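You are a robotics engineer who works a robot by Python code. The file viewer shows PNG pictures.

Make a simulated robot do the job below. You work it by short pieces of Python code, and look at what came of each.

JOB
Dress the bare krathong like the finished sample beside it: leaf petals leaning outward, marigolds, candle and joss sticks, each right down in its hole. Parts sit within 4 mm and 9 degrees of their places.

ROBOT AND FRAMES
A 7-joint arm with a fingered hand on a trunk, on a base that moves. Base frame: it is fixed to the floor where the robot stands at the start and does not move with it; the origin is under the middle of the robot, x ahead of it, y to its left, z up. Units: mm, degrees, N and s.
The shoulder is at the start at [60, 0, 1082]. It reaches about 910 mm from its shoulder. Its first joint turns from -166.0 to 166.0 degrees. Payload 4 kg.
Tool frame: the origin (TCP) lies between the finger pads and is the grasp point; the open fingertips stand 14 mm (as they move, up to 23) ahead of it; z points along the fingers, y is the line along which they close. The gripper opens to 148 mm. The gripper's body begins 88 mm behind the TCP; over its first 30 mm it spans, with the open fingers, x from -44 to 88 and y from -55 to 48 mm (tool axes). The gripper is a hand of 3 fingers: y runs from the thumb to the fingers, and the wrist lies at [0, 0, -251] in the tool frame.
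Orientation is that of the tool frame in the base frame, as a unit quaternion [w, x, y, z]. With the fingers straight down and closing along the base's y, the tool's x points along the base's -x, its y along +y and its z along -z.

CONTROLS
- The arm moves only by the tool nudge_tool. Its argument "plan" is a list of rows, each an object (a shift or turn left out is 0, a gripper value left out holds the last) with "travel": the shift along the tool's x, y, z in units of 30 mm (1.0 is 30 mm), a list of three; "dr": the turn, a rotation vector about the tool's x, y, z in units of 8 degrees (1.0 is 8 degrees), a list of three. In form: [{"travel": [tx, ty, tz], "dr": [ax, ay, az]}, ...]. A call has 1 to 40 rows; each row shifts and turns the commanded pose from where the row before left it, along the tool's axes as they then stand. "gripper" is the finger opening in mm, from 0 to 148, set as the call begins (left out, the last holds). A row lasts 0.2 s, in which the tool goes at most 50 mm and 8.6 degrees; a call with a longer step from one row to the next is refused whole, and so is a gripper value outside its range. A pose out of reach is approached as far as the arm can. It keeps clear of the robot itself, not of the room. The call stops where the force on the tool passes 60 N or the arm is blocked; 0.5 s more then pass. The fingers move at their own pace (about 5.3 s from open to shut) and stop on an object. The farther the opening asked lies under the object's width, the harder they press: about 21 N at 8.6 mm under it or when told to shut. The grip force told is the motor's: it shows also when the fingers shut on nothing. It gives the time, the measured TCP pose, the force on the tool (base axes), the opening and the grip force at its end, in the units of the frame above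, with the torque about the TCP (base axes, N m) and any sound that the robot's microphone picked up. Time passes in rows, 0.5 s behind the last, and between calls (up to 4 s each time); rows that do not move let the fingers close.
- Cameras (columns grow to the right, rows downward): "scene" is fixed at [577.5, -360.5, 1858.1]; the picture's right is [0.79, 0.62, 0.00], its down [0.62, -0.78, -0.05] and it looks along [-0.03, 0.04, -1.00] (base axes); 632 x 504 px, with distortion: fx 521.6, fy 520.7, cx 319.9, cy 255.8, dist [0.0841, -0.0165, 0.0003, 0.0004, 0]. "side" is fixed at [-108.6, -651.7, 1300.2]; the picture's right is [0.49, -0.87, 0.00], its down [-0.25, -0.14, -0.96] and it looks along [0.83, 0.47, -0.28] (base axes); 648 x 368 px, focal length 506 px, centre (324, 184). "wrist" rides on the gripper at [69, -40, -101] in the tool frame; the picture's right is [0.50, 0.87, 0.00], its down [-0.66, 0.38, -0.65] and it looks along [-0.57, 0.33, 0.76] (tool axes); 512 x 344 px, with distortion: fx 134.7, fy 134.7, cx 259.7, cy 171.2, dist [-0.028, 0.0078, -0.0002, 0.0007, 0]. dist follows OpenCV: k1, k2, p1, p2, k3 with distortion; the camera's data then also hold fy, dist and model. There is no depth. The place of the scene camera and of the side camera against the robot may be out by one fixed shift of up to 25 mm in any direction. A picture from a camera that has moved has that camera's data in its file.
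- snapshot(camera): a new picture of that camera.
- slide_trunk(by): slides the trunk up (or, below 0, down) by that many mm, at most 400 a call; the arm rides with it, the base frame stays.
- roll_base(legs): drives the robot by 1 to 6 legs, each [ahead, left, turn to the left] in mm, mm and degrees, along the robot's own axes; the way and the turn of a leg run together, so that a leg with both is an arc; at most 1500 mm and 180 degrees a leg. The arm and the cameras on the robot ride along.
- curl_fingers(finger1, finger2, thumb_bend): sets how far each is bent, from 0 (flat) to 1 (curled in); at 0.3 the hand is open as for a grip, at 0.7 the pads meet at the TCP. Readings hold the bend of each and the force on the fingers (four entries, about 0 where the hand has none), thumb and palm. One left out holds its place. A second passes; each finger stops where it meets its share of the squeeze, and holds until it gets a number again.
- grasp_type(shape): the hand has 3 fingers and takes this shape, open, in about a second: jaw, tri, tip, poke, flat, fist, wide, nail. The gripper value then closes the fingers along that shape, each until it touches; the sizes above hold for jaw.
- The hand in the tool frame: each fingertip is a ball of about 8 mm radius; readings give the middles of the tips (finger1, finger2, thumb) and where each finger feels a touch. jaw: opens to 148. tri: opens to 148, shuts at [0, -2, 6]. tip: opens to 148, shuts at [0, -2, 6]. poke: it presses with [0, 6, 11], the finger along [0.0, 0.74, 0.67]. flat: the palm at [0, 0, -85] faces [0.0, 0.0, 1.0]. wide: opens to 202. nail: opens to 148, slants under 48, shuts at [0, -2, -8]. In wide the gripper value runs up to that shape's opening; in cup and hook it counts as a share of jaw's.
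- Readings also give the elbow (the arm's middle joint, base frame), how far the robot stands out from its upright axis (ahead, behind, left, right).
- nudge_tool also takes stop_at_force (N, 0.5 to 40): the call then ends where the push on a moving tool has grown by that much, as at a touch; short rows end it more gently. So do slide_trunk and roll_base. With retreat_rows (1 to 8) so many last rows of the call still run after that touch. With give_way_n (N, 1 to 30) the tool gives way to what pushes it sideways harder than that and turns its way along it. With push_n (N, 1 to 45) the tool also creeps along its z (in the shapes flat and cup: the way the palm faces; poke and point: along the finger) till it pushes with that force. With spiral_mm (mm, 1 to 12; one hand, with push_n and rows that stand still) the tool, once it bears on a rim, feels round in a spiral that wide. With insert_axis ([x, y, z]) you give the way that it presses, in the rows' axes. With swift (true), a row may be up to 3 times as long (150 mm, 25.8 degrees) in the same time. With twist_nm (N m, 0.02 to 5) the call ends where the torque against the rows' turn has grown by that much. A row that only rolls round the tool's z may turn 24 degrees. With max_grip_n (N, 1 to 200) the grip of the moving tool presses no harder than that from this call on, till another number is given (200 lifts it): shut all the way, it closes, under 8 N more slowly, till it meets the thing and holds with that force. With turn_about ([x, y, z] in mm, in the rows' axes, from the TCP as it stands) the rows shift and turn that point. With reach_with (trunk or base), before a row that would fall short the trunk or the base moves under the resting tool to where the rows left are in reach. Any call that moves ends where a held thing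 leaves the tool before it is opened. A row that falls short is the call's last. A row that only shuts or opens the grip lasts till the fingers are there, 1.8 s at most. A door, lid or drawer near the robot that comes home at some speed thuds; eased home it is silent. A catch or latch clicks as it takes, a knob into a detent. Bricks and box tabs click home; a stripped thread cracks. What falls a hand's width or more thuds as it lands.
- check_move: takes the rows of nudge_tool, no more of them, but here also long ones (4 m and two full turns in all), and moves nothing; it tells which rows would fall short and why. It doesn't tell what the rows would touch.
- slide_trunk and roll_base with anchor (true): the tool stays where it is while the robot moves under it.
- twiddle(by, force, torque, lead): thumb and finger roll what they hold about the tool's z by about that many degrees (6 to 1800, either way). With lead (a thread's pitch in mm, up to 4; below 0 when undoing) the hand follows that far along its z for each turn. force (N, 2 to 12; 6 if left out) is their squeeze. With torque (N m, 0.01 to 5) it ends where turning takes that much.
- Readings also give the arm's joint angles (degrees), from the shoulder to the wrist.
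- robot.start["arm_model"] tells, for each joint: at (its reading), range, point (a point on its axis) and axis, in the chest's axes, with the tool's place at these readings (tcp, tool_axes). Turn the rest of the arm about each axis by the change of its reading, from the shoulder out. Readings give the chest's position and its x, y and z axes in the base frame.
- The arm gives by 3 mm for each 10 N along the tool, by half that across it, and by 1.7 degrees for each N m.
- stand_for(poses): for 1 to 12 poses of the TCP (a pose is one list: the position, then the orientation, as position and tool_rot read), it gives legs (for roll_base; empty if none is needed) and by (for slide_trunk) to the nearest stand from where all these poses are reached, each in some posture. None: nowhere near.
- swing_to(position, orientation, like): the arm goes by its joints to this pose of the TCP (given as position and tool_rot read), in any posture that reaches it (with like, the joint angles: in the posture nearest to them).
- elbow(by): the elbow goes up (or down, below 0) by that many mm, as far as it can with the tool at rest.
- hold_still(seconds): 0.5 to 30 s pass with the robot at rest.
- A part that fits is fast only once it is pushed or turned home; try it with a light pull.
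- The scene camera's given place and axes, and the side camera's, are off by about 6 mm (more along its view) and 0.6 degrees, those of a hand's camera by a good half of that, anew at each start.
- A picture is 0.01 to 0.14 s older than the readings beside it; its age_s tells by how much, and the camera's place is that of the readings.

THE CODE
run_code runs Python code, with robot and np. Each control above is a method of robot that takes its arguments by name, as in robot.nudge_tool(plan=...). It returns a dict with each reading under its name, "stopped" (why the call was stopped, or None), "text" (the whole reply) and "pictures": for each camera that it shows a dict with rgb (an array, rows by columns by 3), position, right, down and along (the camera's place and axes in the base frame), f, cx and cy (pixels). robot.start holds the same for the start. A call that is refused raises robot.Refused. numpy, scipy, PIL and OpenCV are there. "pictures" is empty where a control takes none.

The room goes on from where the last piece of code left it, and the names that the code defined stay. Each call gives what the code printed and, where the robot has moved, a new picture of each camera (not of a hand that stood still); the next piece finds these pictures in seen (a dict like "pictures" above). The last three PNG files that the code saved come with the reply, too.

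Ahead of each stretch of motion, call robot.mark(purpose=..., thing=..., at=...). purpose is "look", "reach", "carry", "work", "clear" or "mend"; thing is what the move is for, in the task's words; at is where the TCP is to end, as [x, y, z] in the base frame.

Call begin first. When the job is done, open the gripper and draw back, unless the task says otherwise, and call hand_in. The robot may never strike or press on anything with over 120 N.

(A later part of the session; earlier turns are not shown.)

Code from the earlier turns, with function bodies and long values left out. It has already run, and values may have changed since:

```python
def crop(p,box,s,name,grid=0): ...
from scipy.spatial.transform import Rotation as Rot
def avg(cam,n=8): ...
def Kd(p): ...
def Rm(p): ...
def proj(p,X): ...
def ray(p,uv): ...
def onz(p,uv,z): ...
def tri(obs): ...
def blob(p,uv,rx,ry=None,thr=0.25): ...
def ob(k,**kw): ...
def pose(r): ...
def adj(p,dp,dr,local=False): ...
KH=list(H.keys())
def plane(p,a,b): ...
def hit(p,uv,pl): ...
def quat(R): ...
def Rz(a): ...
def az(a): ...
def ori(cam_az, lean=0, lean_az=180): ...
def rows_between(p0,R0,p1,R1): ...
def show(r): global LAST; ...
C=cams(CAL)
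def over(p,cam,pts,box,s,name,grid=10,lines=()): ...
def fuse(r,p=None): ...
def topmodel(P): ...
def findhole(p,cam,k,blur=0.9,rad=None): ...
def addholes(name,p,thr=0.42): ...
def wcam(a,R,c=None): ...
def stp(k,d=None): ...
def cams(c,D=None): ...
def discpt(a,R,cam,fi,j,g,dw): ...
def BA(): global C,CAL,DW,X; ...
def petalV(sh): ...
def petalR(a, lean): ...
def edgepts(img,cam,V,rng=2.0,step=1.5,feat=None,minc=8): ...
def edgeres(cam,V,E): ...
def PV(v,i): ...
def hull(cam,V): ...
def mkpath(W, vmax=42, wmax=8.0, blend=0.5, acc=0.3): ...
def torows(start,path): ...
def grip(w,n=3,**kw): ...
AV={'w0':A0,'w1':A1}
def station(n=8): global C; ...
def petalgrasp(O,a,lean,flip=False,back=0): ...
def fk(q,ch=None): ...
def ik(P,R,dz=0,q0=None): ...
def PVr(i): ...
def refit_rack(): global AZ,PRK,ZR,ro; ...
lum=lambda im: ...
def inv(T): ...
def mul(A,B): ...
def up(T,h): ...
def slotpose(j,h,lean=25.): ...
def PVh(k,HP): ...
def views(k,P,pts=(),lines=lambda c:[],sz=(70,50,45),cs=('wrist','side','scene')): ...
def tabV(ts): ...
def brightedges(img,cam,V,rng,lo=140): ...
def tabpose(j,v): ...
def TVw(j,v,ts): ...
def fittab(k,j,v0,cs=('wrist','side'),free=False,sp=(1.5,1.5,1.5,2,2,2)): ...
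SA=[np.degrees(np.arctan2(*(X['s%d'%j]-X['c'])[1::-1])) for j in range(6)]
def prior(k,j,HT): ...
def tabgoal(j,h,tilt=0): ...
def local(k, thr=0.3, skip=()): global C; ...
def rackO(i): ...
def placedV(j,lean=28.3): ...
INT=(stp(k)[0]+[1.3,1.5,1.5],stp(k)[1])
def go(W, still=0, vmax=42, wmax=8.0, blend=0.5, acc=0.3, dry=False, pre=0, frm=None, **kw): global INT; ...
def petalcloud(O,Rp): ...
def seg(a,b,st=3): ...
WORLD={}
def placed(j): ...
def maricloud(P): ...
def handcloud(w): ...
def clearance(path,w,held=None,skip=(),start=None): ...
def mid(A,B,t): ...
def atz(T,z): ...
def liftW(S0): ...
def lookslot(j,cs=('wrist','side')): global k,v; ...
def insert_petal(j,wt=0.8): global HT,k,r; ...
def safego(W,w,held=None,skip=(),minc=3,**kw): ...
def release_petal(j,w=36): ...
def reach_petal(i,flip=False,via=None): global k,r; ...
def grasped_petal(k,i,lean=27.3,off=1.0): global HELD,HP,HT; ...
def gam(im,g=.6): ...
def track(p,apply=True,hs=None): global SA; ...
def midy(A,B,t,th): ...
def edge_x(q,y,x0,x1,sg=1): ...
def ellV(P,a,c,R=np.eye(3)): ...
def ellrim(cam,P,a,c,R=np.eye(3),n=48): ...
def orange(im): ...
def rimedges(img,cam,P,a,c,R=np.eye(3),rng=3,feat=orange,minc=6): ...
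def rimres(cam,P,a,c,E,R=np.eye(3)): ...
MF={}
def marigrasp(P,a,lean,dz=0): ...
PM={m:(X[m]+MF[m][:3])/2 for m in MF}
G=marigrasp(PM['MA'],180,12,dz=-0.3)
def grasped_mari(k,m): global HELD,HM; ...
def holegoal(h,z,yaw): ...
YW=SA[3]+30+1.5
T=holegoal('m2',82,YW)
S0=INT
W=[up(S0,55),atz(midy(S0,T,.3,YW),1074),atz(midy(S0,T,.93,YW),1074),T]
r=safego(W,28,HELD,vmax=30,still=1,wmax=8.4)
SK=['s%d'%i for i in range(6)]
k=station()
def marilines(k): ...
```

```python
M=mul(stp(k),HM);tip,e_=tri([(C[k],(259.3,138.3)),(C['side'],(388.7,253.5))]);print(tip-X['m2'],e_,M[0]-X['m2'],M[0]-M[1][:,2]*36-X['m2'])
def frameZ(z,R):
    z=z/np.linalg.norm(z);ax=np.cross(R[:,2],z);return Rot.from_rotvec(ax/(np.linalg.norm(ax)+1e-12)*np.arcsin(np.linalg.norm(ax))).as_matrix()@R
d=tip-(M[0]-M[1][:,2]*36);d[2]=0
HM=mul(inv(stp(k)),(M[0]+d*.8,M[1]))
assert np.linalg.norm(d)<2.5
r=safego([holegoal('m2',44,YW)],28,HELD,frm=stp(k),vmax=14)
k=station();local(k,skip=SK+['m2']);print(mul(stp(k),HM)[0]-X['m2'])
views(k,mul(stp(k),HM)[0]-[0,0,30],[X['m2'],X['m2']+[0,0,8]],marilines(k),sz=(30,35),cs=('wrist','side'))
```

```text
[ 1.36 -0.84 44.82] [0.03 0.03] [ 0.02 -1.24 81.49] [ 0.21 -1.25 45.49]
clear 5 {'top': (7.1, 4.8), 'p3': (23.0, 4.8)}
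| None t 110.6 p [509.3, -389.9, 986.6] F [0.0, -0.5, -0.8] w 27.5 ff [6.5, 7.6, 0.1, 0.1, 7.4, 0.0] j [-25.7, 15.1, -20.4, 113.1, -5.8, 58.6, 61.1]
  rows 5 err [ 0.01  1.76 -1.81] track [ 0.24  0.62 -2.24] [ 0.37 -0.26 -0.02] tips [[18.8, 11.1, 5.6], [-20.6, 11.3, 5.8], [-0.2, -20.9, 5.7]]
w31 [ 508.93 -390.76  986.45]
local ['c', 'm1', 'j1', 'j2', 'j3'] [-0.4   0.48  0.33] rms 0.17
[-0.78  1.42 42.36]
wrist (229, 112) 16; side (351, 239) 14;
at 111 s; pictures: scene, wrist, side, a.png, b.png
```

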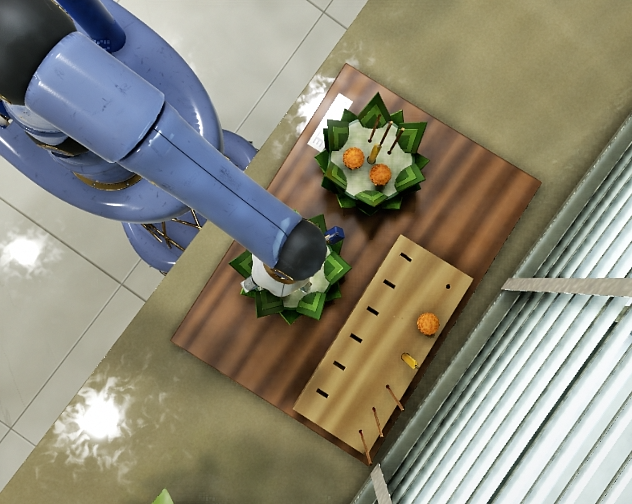

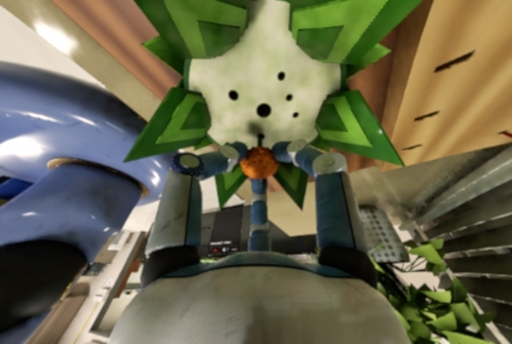

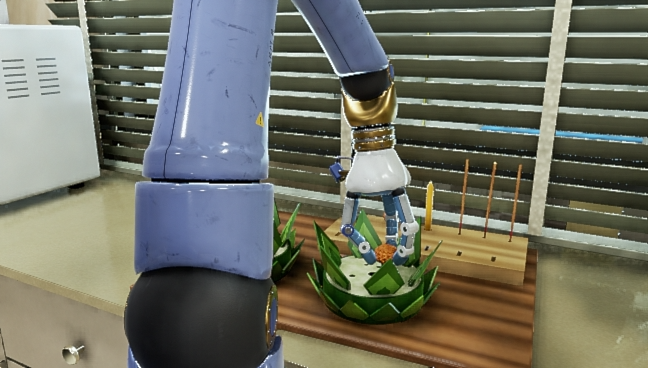

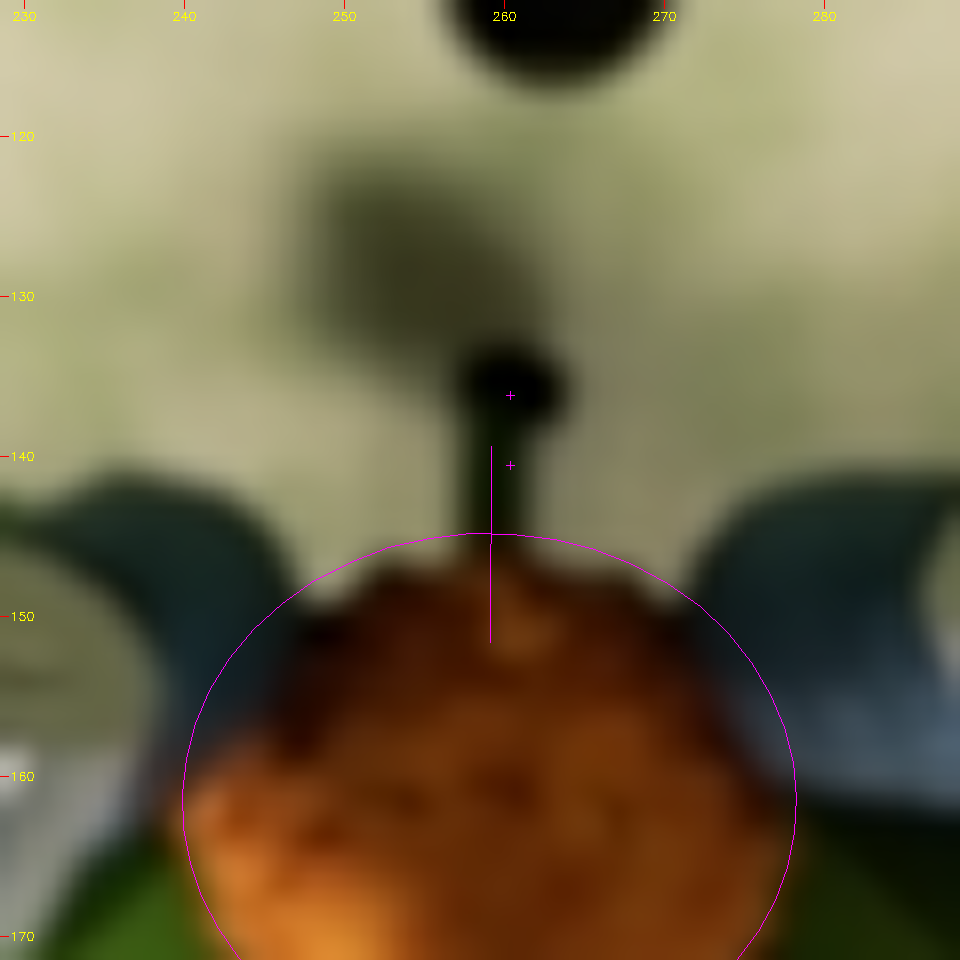

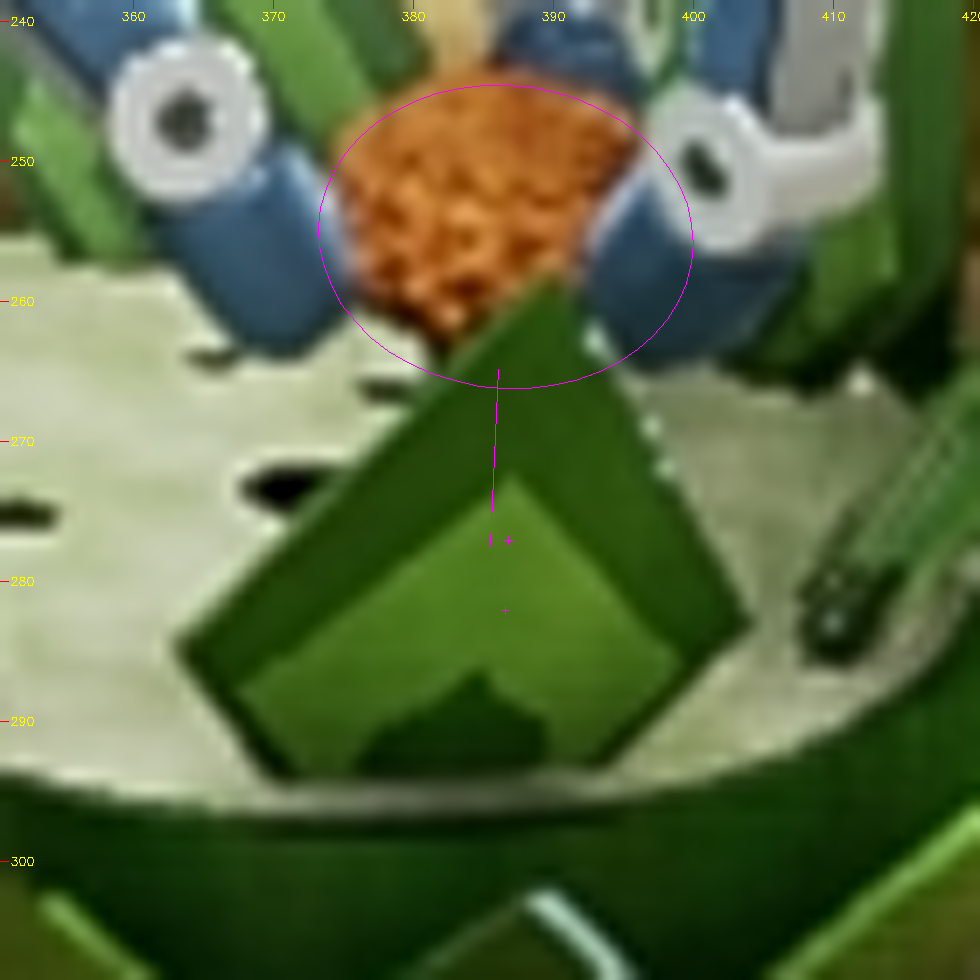

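```python
r=safego([holegoal('m2',40,YW),holegoal('m2',12.5,YW)],28,None,skip=('top',),frm=stp(k),vmax=4.5,stop_at_force=4,acc=.5,blend=.25)
k=station();local(k,skip=SK+['m2']);print(mul(stp(k),HM)[0]-X['m2'])
views(k,mul(stp(k),HM)[0],[X[h] for h in KH[:6]],marilines(k),sz=(60,35),cs=('wrist','side'))
```

```text
clear 8 {'p4': (9.3, 7.8), 'p3': (7.5, 7.8), 'p2': (20.7, 7.8)}
| stopped in row 8: the force on the tool changed by as much as was asked; the commanded pose now lies on the row's line, as far along as the tool got t 112.9 p [510.4, -391.2, 959.0] F [0.9, -0.7, 0.7] w 28.2 ff [6.6, 8.9, 0.1, 0.1, 8.4, 0.0] j [-25.4, 18.0, -20.2, 114.8, -5.8, 54.2, 61.6]
  rows 8 err [1.11 0.46 2.09] track [0.62 0.78 0.  ] [-0.05 -0.05  0.04] tips [[18.7, 11.1, 5.1], [-20.2, 12.9, 5.8], [-0.2, -20.9, 5.7]]
w32 [ 509.64 -392.16  959.38]
local ['m1', 'j1', 'j2'] [-0.37  0.4  -0.25] rms 0.06
[-0.04 -0.13 14.74]
wrist (199, 102) 8; side (352, 238) 14;
at 113 s; pictures: scene, wrist, side, a.png, b.png
```

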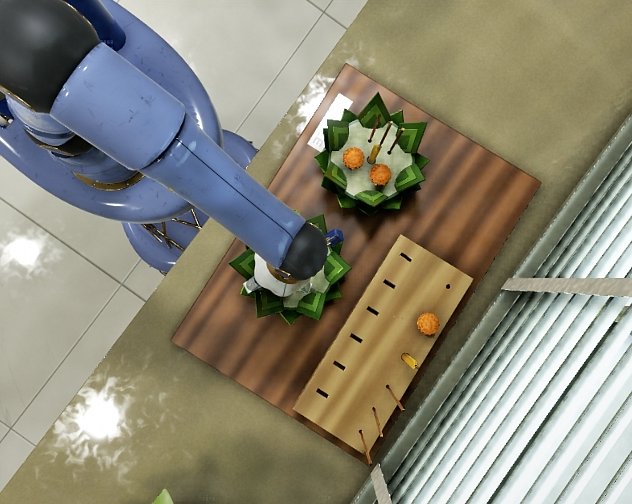

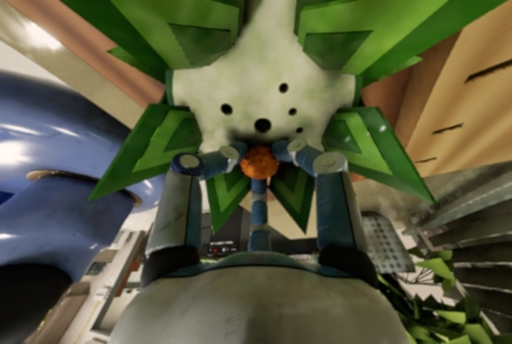

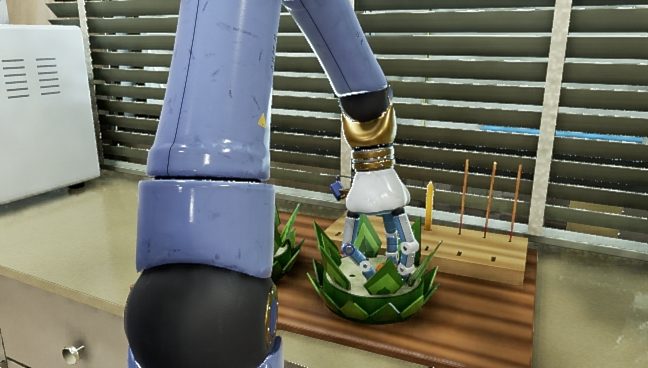

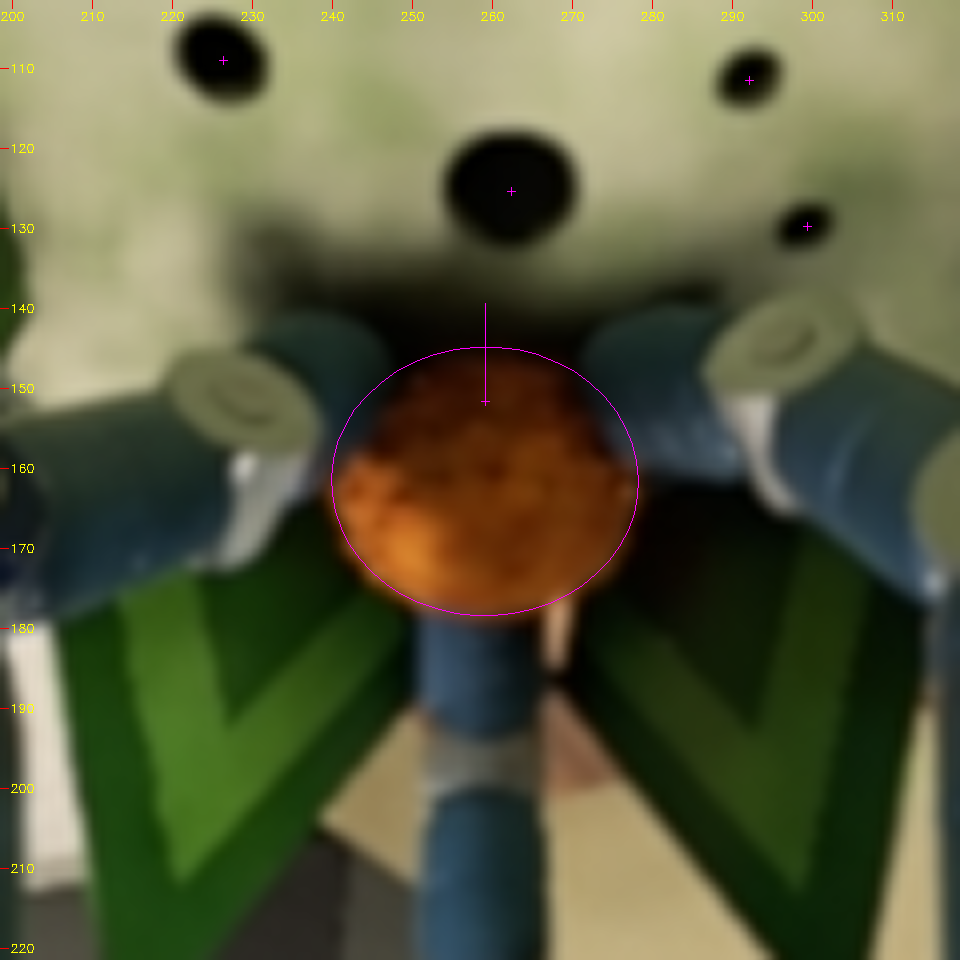

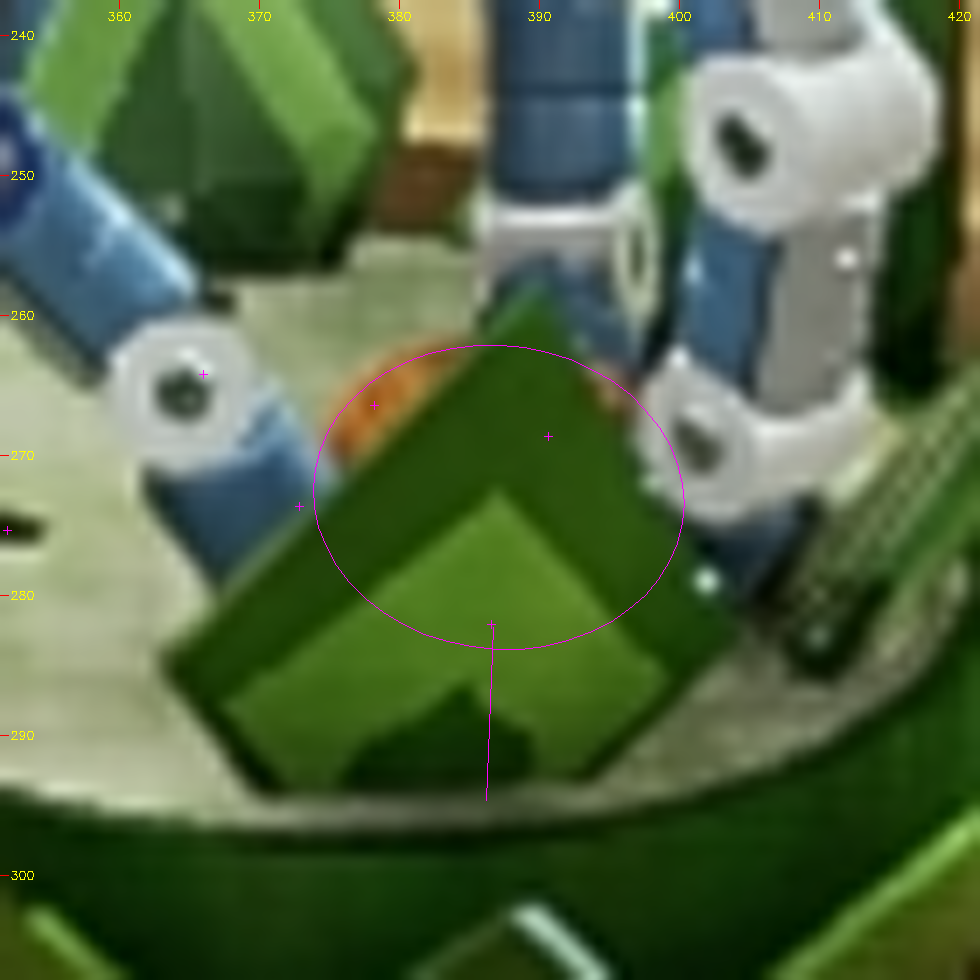

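```python
WORLD['M2']=maricloud(X['m2']+[0,0,15.4])
T=up(INT,az(68)*4+[0,0,85])
robot.mark(purpose='clear',thing='marigold',at=T[0].tolist())
r=safego([up(INT,30),T],40,skip=('top','M2'),gripper=40,pre=2,vmax=22,acc=.4)
import io,contextlib
res=[]
for rot in (-10,-5,0,5):
  for la in (306,321,336,351):
    for lean in (8,10,12,15):
        R=ori(SA[1]+90+rot,lean,la);T=(X['m1']+[0,0,15]-R[:,2]*6,R)
        with contextlib.redirect_stdout(io.StringIO()) as f: c_=clearance([T],40,start=up(T,60))
        res.append((c_,rot,la,lean,f.getvalue().strip()))
for q in sorted(res)[::-1][:8]: print(q)
```

```text
clear 6 {'p4': (7.7, 0.0), 'p3': (6.7, 0.0), 'p5': (22.8, 0.0), 'p2': (18.9, 0.0)}
| None t 115.8 p [510.6, -387.3, 1046.7] F [-0.5, 0.4, 0.1] w 39.5 ff [0.1, 0.0, 0.1, 0.0, 0.1, 0.0] j [-26.5, 11.1, -20.2, 106.8, -7.5, 69.0, 61.6]
  rows 8 err [-0.77  0.86  2.7 ] track [-0.77  0.86  2.7 ] [-0.05 -0.04  0.03] tips [[23.9, 13.9, 5.9], [-24.5, 14.4, 5.8], [-0.1, -28.2, 5.9]]
(3.1, -10, 306, 12, "clear 1 {'top': (3.1, 0.8), 'p3': (16.3, 0.8), 'p2': (8.1, 0.8), 'p1': (4.1, 0.8), 'M2': (4.2, 0.8)}")
(3.0, -10, 306, 10, "clear 1 {'top': (3.8, 0.8), 'p3': (16.6, 0.8), 'p2': (7.6, 0.8), 'p1': (3.0, 0.8), 'M2': (4.8, 0.8)}")
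(2.7, -5, 336, 8, "clear 1 {'top': (3.4, 0.8), 'p3': (20.1, 0.8), 'p2': (4.8, 0.8), 'p1': (2.7, 0.8), 'p0': (22.9, 0.8), 'M2': (3.0, 0.8)}")
(2.5, -5, 336, 10, "clear 1 {'top': (2.5, 0.8), 'p3': (20.3, 0.8), 'p2': (5.5, 0.8), 'p1': (3.3, 0.8), 'p0': (21.6, 0.8), 'M2': (2.5, 0.8)}")
(2.3, -5, 321, 8, "clear 1 {'top': (3.9, 0.8), 'p3': (19.0, 0.8), 'p2': (4.9, 0.8), 'p1': (3.5, 0.8), 'p0': (23.7, 0.8), 'M2': (2.3, 0.8)}")
(2.2, -10, 321, 10, "clear 1 {'top': (2.9, 0.8), 'p3': (17.9, 0.8), 'p2': (7.6, 0.8), 'p1': (2.2, 0.8), 'p0': (24.9, 0.8), 'M2': (5.2, 0.8)}")
(2.2, -10, 306, 15, "clear 1 {'top': (2.2, 0.8), 'p3': (15.9, 0.8), 'p2': (9.0, 0.8), 'p1': (5.6, 0.8), 'p0': (24.7, 0.8), 'M2': (3.5, 0.8)}")
(2.0, -5, 351, 10, "clear 1 {'top': (2.1, 0.8), 'p3': (21.8, 0.8), 'p2': (5.0, 0.8), 'p1': (2.0, 0.8), 'p0': (20.0, 0.8), 'M2': (3.6, 0.8)}")
at 116 s; pictures: scene, wrist, side
```

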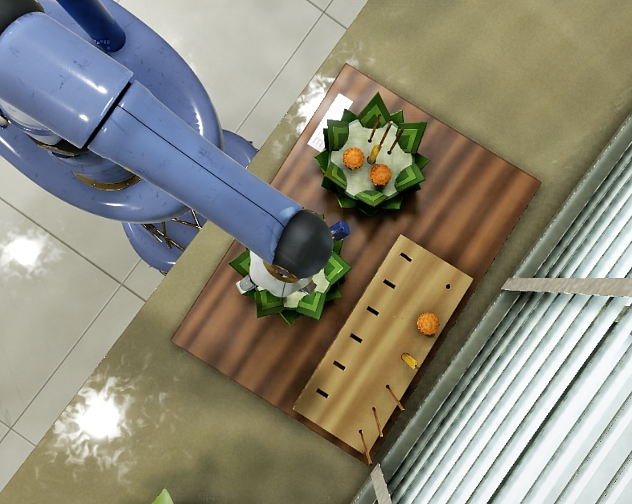

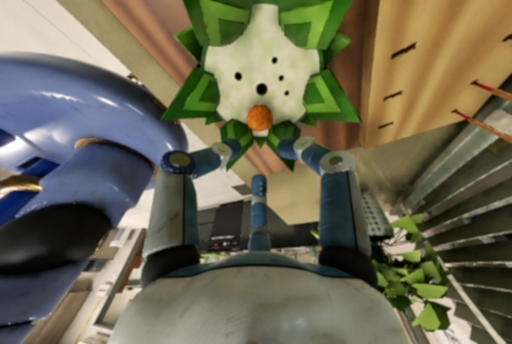

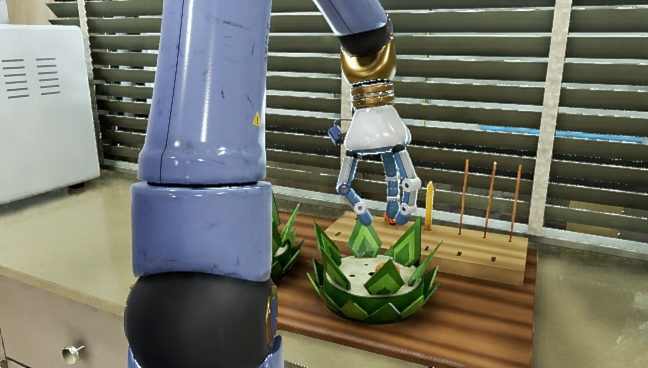

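```python
YW=120.;R=Rz(-YW)@ori(SA[1]+81,11,302);PM['MB']=PM['MB']+[-.2,-.3,0]
G=(PM['MB']-[0,0,.3]-R[:,2]*6,R)
robot.mark(purpose='reach',thing='marigold',at=G[0].tolist())
W=[atz(mid(INT,G,.5),1052),up(G,[-10,4,75]),up(G,8)]
r=safego(W,48,minc=2,vmax=32,blend=.4,gripper=48)
k=station();print(stp(k)[0]-up(G,8)[0])
views(k,PM['MB'],[],lambda c:[ellrim(c,PM['MB'],19,14.5)],sz=(60,40),cs=('wrist','side'))
```

```text
clear 13 {'MB': (4.4, 12.8), 'p0': (23.4, 4.8), 'blind': (7.0, 12.8)}
| None t 118.8 p [766.2, -296.3, 954.5] F [-0.2, -0.7, 0.9] w 47.0 ff [0.0, 0.0, 0.1, 0.1, 0.0, 0.0] j [-17.2, 49.3, -14.8, 61.3, 11.7, 60.0, 65.8]
  rows 13 err [-0.28  0.2  -0.67] track [-0.28  0.2  -0.67] [ 0.16  0.25 -0.16] tips [[27.9, 16.6, 6.6], [-28.0, 15.9, 5.8], [-0.4, -32.2, 6.0]]
w33 [ 766.7  -297.3   955.15]
[ 0.22 -0.79 -0.01]
wrist (197, 97) 8; side (353, 176) 12;
at 119 s; pictures: scene, wrist, side, a.png, b.png
```

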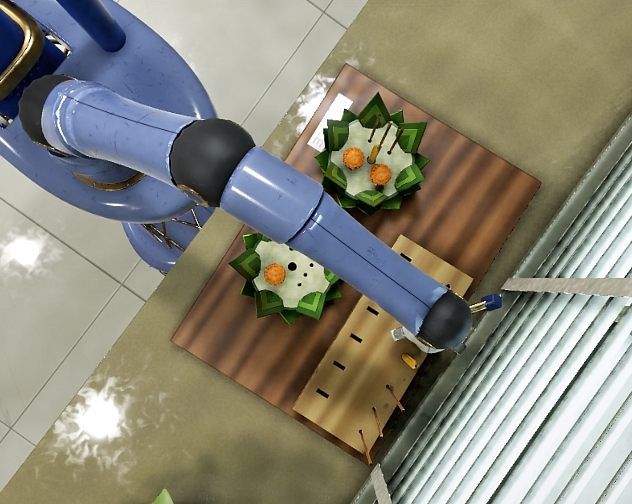

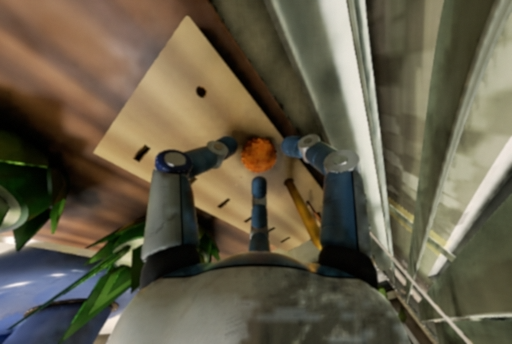

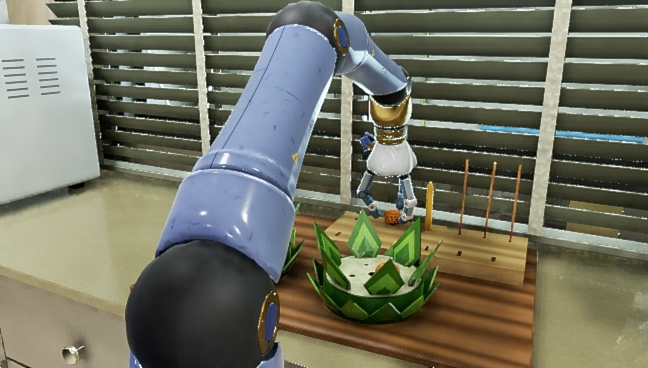

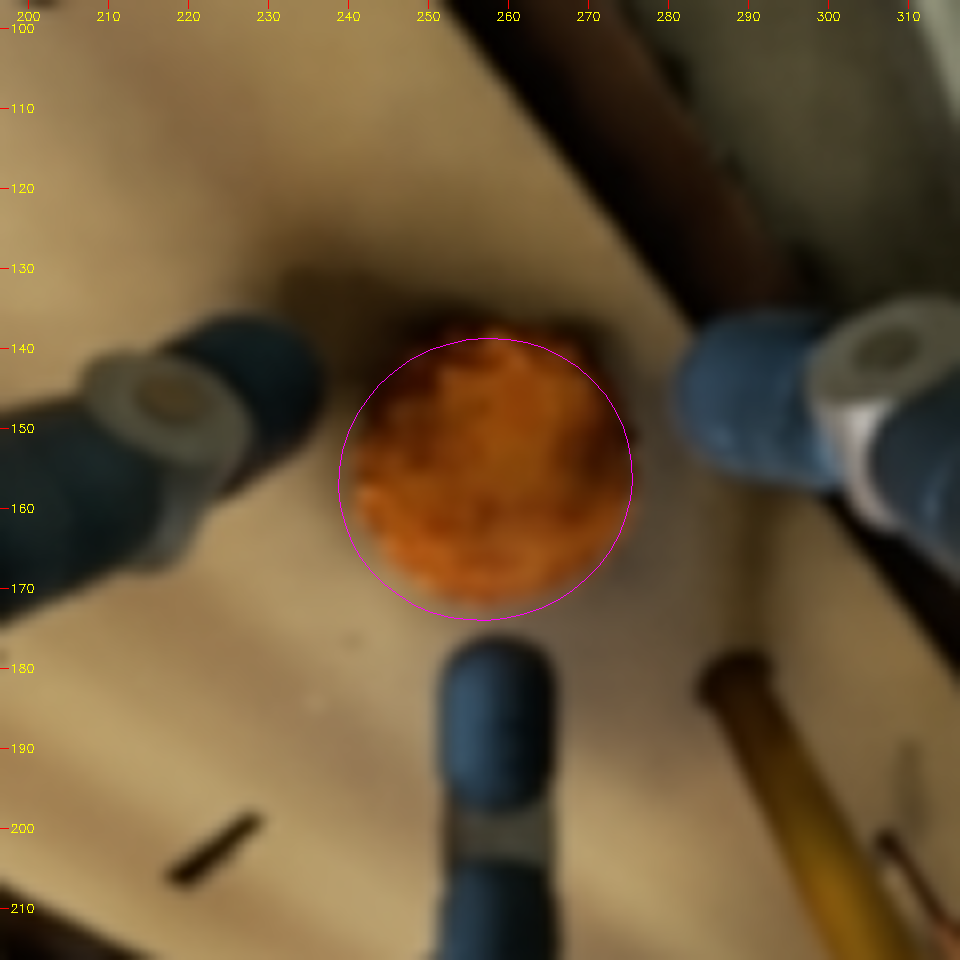

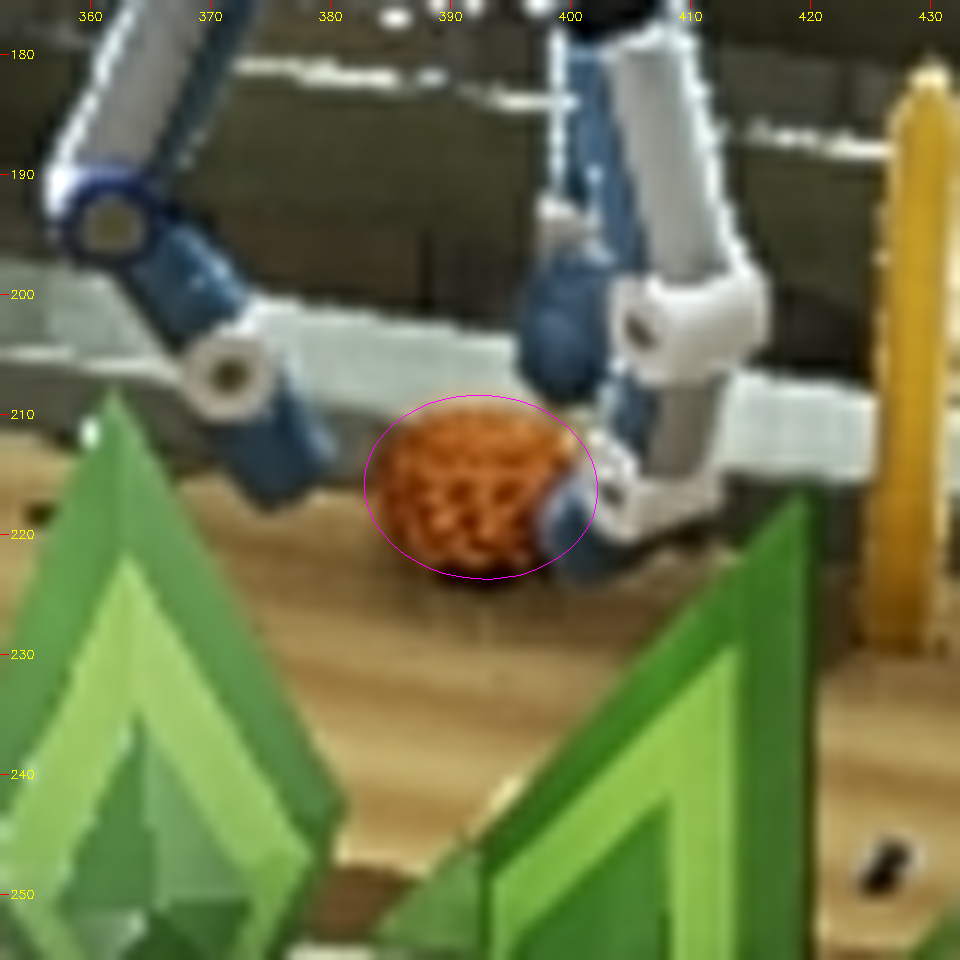

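```python
q=onz(C[k],(258.3,154.4),941.2);print(q-PM['MB']);PM['MB']=PM['MB']+.75*(q-PM['MB'])
G=(PM['MB']-[0,0,.2]-R[:,2]*6,R)
r=go([G],frm=stp(k),vmax=8,acc=.5)
r=grip(0,n=4,max_grip_n=10)
k=station();print(stp(k)[0]-G[0],r.get('touch'))
views(k,PM['MB'],[],lambda c:[ellrim(c,PM['MB'],18.5,14)],sz=(50,30),cs=('wrist','side'))
```

```text
[ 2.46  1.69 -0.38]
| None t 120.0 p [768.5, -295.1, 948.5] F [-0.7, 0.2, 0.1] w 47.0 ff [0.0, 0.0, 0.1, 0.0, 0.0, 0.0] j [-17.4, 49.7, -14.8, 61.9, 11.7, 58.5, 65.9]
  rows 3 err [0.17 0.13 1.52] track [ 0.41 -0.68  1.6 ] [ 0.14 -0.08 -0.22] tips [[27.9, 16.6, 6.6], [-28.0, 15.9, 5.8], [-0.4, -32.2, 6.0]]
| None t 121.7 p [768.2, -295.0, 948.0] F [-0.8, 0.5, 0.1] w 28.8 ff [8.9, 9.0, 0.0, 0.0, 8.8, 0.0] j [-17.4, 49.7, -14.8, 62.0, 11.7, 58.4, 65.9]
  tips [[21.1, 12.3, 5.6], [-19.0, 11.1, 6.3], [0.1, -20.7, 6.2]]
w34 [ 768.59 -295.45  947.81]
[ 0.26 -0.21  0.83] [[16.3, 9.4, 4.7], [-14.6, 9.0, 5.0], [-0.1, -14.8, 5.1]]
wrist (209, 111) 10; side (362, 186) 16;
at 122 s; pictures: scene, wrist, side, a.png, b.png
```

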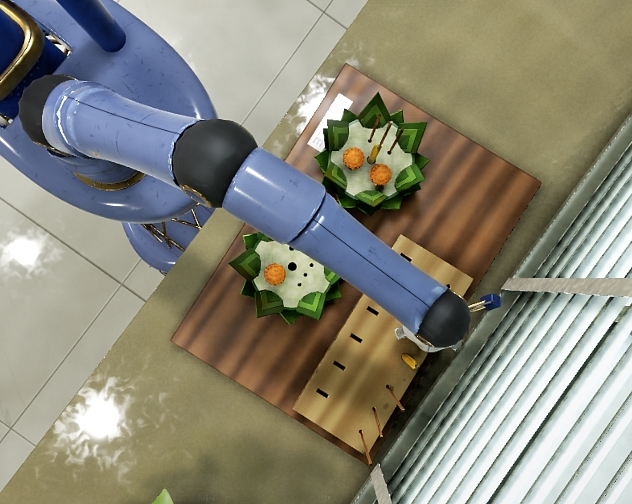

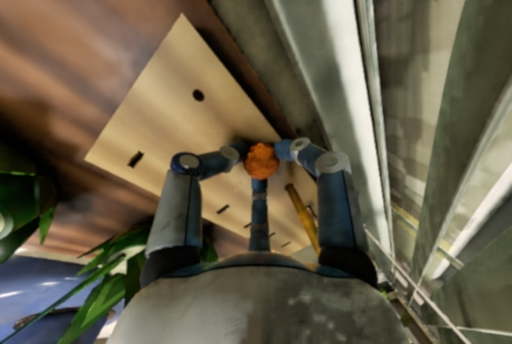

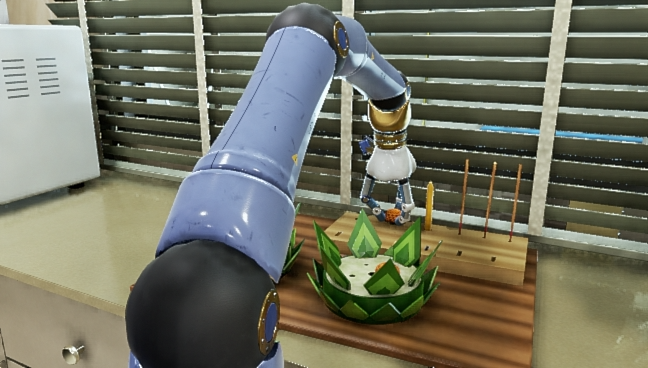

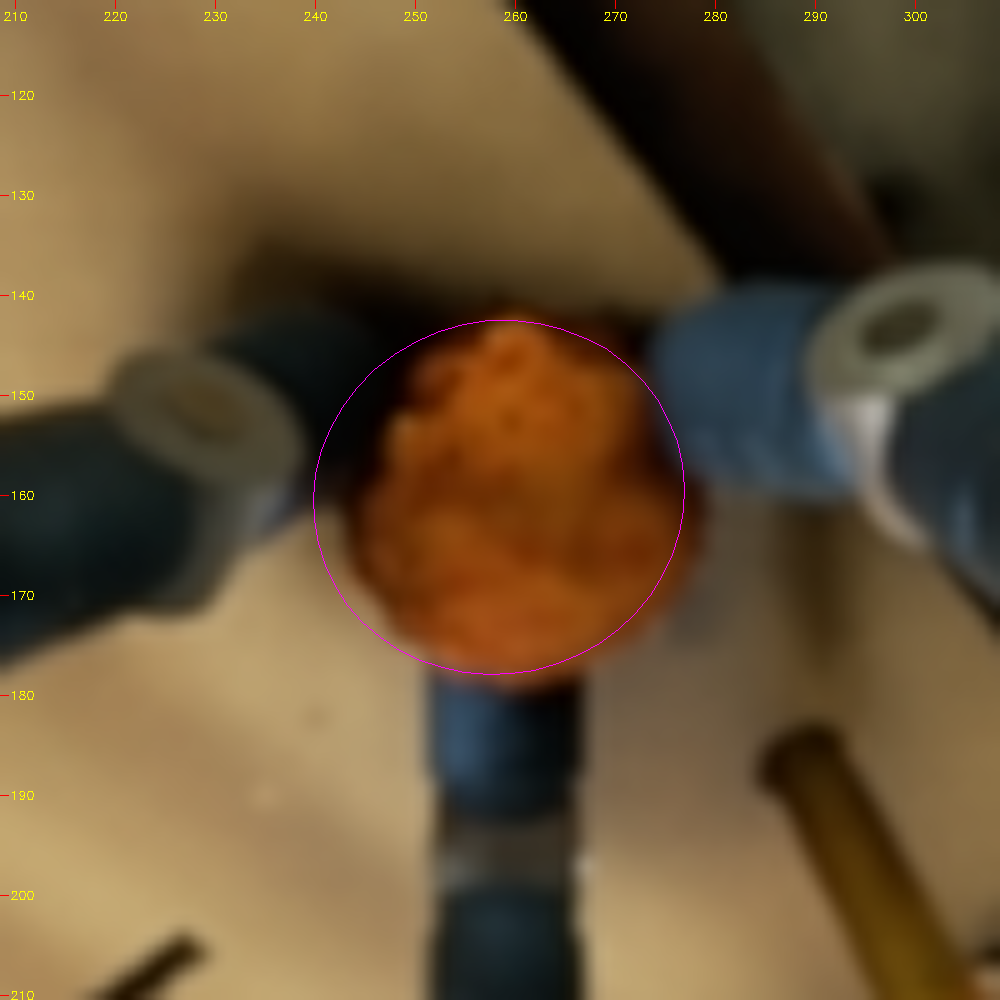

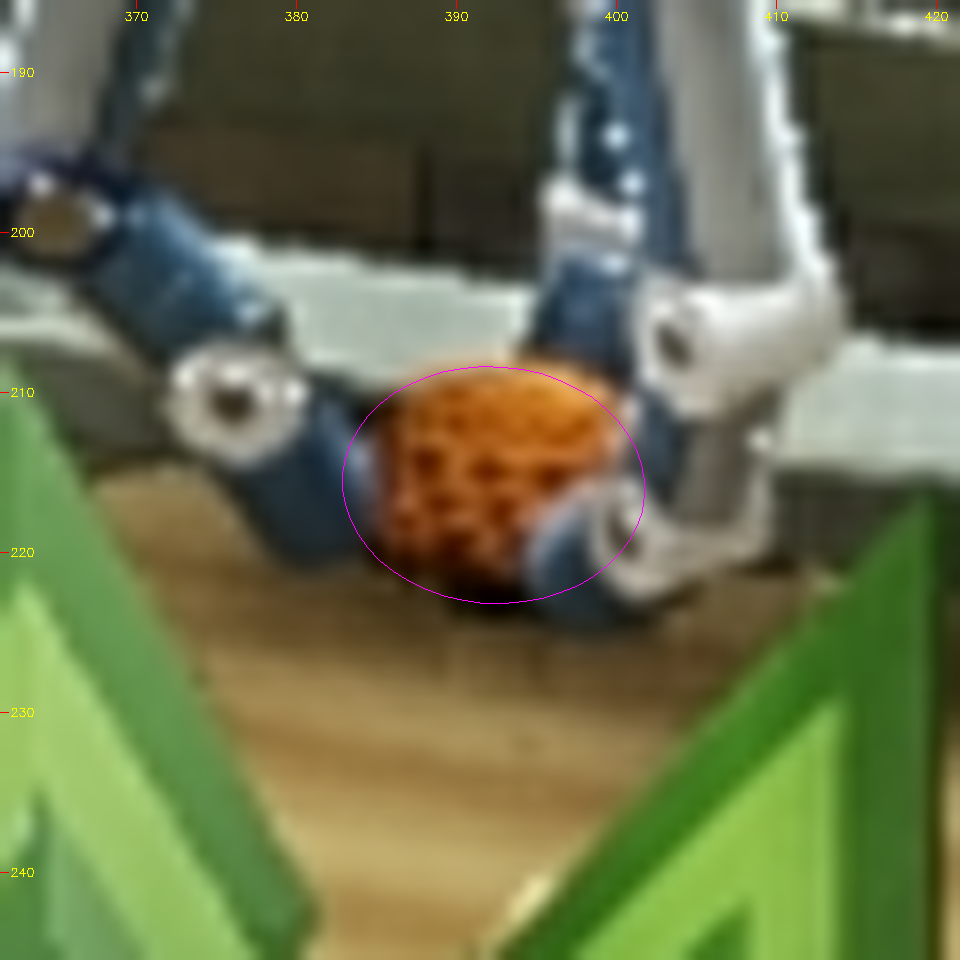

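```python
grasped_mari(k,'MB')
robot.mark(purpose='carry',thing='marigold',at=holegoal('m1',15.4,YW)[0].tolist())
r=go([up(INT,39)],vmax=16,acc=.4)
k=station();ka=k
views(k,mul(stp(k),HM)[0]-[0,0,15],[],marilines(k),sz=(35,25),cs=('wrist','side'))
```

```text
| None t 123.2 p [769.3, -295.4, 986.5] F [-0.4, -0.1, -0.3] w 28.8 ff [9.1, 9.1, 0.0, 0.0, 8.8, 0.0] j [-17.2, 47.9, -15.2, 58.3, 11.2, 63.9, 66.3]
  rows 5 err [ 1.15 -0.87  0.36] track [ 1.15 -0.87  0.36] [ 0.12 -0.07 -0.19] tips [[21.1, 12.3, 5.6], [-19.0, 11.1, 6.3], [0.1, -20.7, 6.2]]
w35 [ 768.91 -296.07  986.82]
wrist (221, 119) 14; side (368, 179) 20;
at 123 s; pictures: scene, wrist, side, a.png, b.png
```

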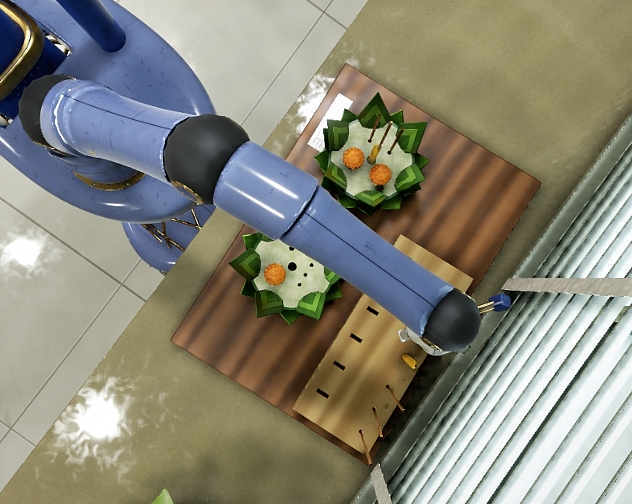

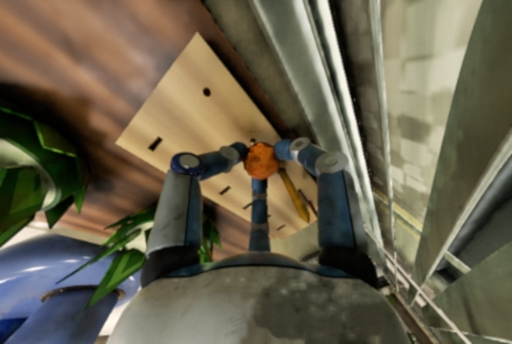

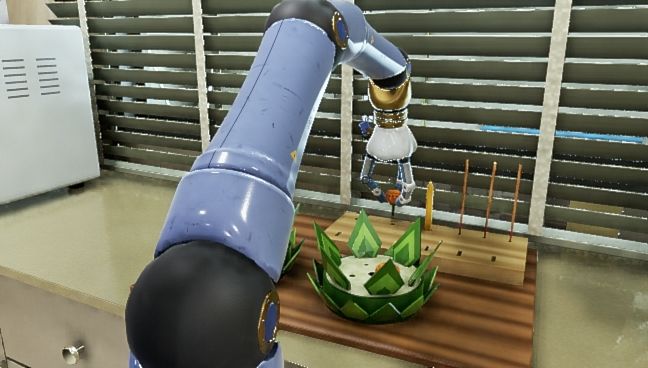

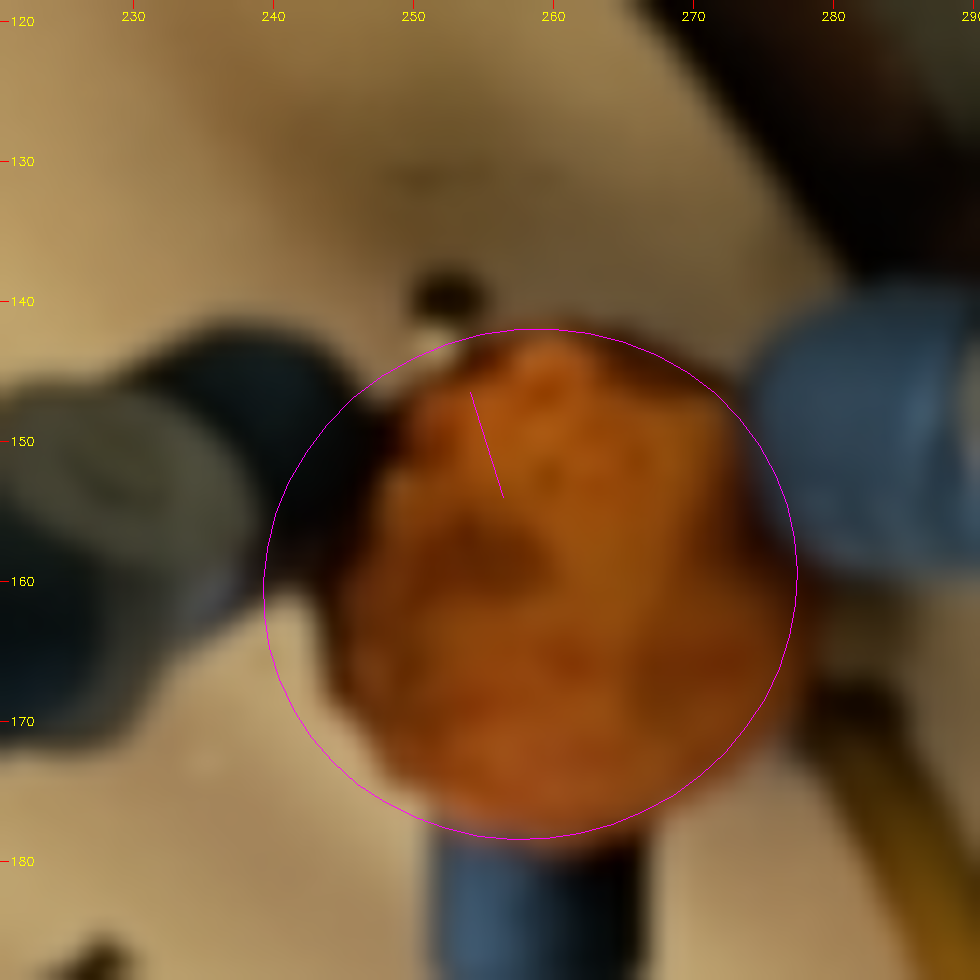

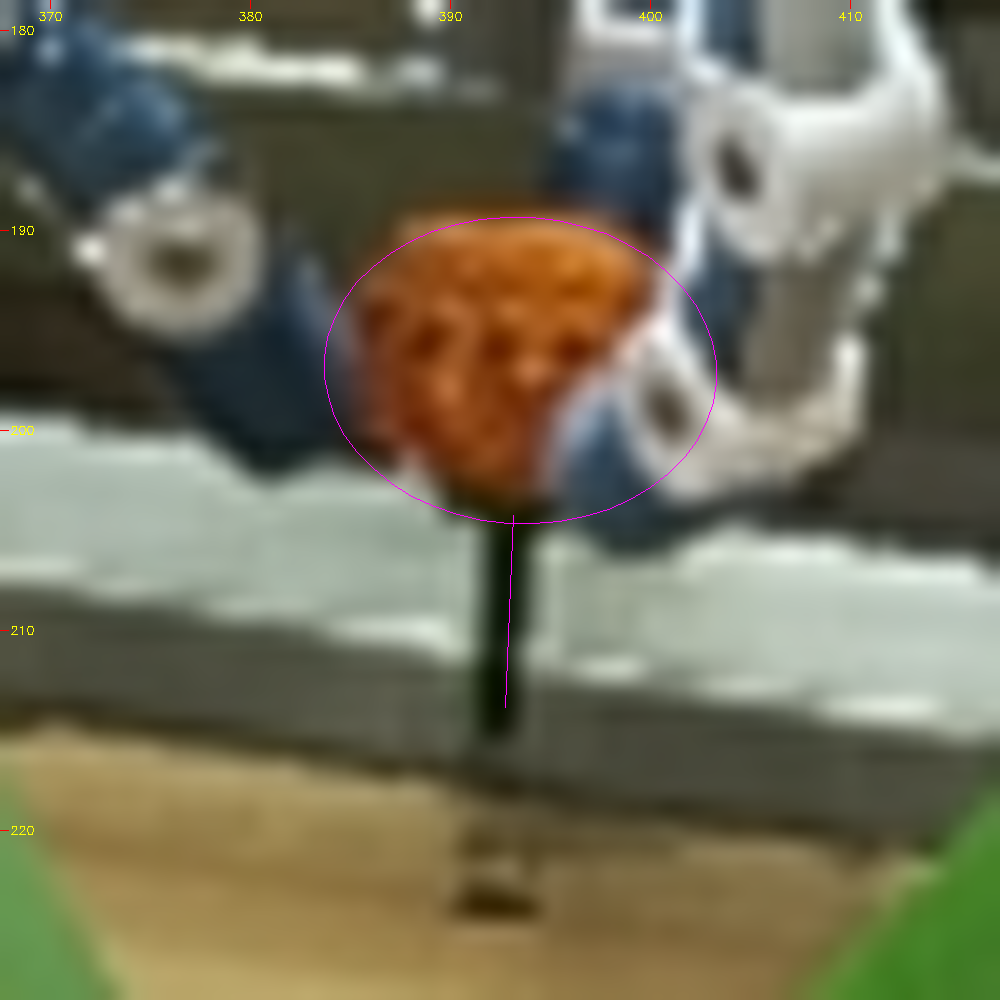

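```python
T=holegoal('m1',49,YW);S0=INT
W=[up(S0,[-25,0,55]),atz(midy(S0,T,.35,YW),1076),atz(midy(S0,T,.97,YW),1074),up(T,30),T]
r=safego(W,29,HELD,vmax=30,still=1,wmax=8.4)
k=station();local(k,skip=SK+['m2']);print(mul(stp(k),HM)[0]-X['m1'])
views(k,mul(stp(k),HM)[0]-[0,0,20],[X['m1'],X['c']],marilines(k),sz=(50,25),cs=('wrist','side'))
```

```text
clear 21 {'top': (12.0, 20.8), 'p0': (23.1, 11.8), 'M2': (23.7, 20.8), 'blind': (11.8, 0.0)}
| None t 127.8 p [503.7, -343.3, 993.8] F [0.3, -0.5, 0.4] w 28.6 ff [9.3, 8.6, 0.1, 0.0, 8.6, 0.0] j [3.4, 13.4, 6.1, 112.9, 9.7, 59.9, -60.4]
  rows 22 err [ 0.53 -2.12 -0.81] track [ 0.53 -2.12 -0.81] [-0.01  0.26  0.09] tips [[21.1, 12.3, 5.6], [-19.0, 11.1, 6.3], [0.1, -20.7, 6.2]]
w36 [ 504.29 -342.94  993.84]
local ['j3'] [ 0.07 -0.32  0.09] rms 0.08
[ 1.16 -2.08 48.34]
wrist (206, 102) 10; side (329, 233) 20;
at 128 s; pictures: scene, wrist, side, a.png, b.png
```

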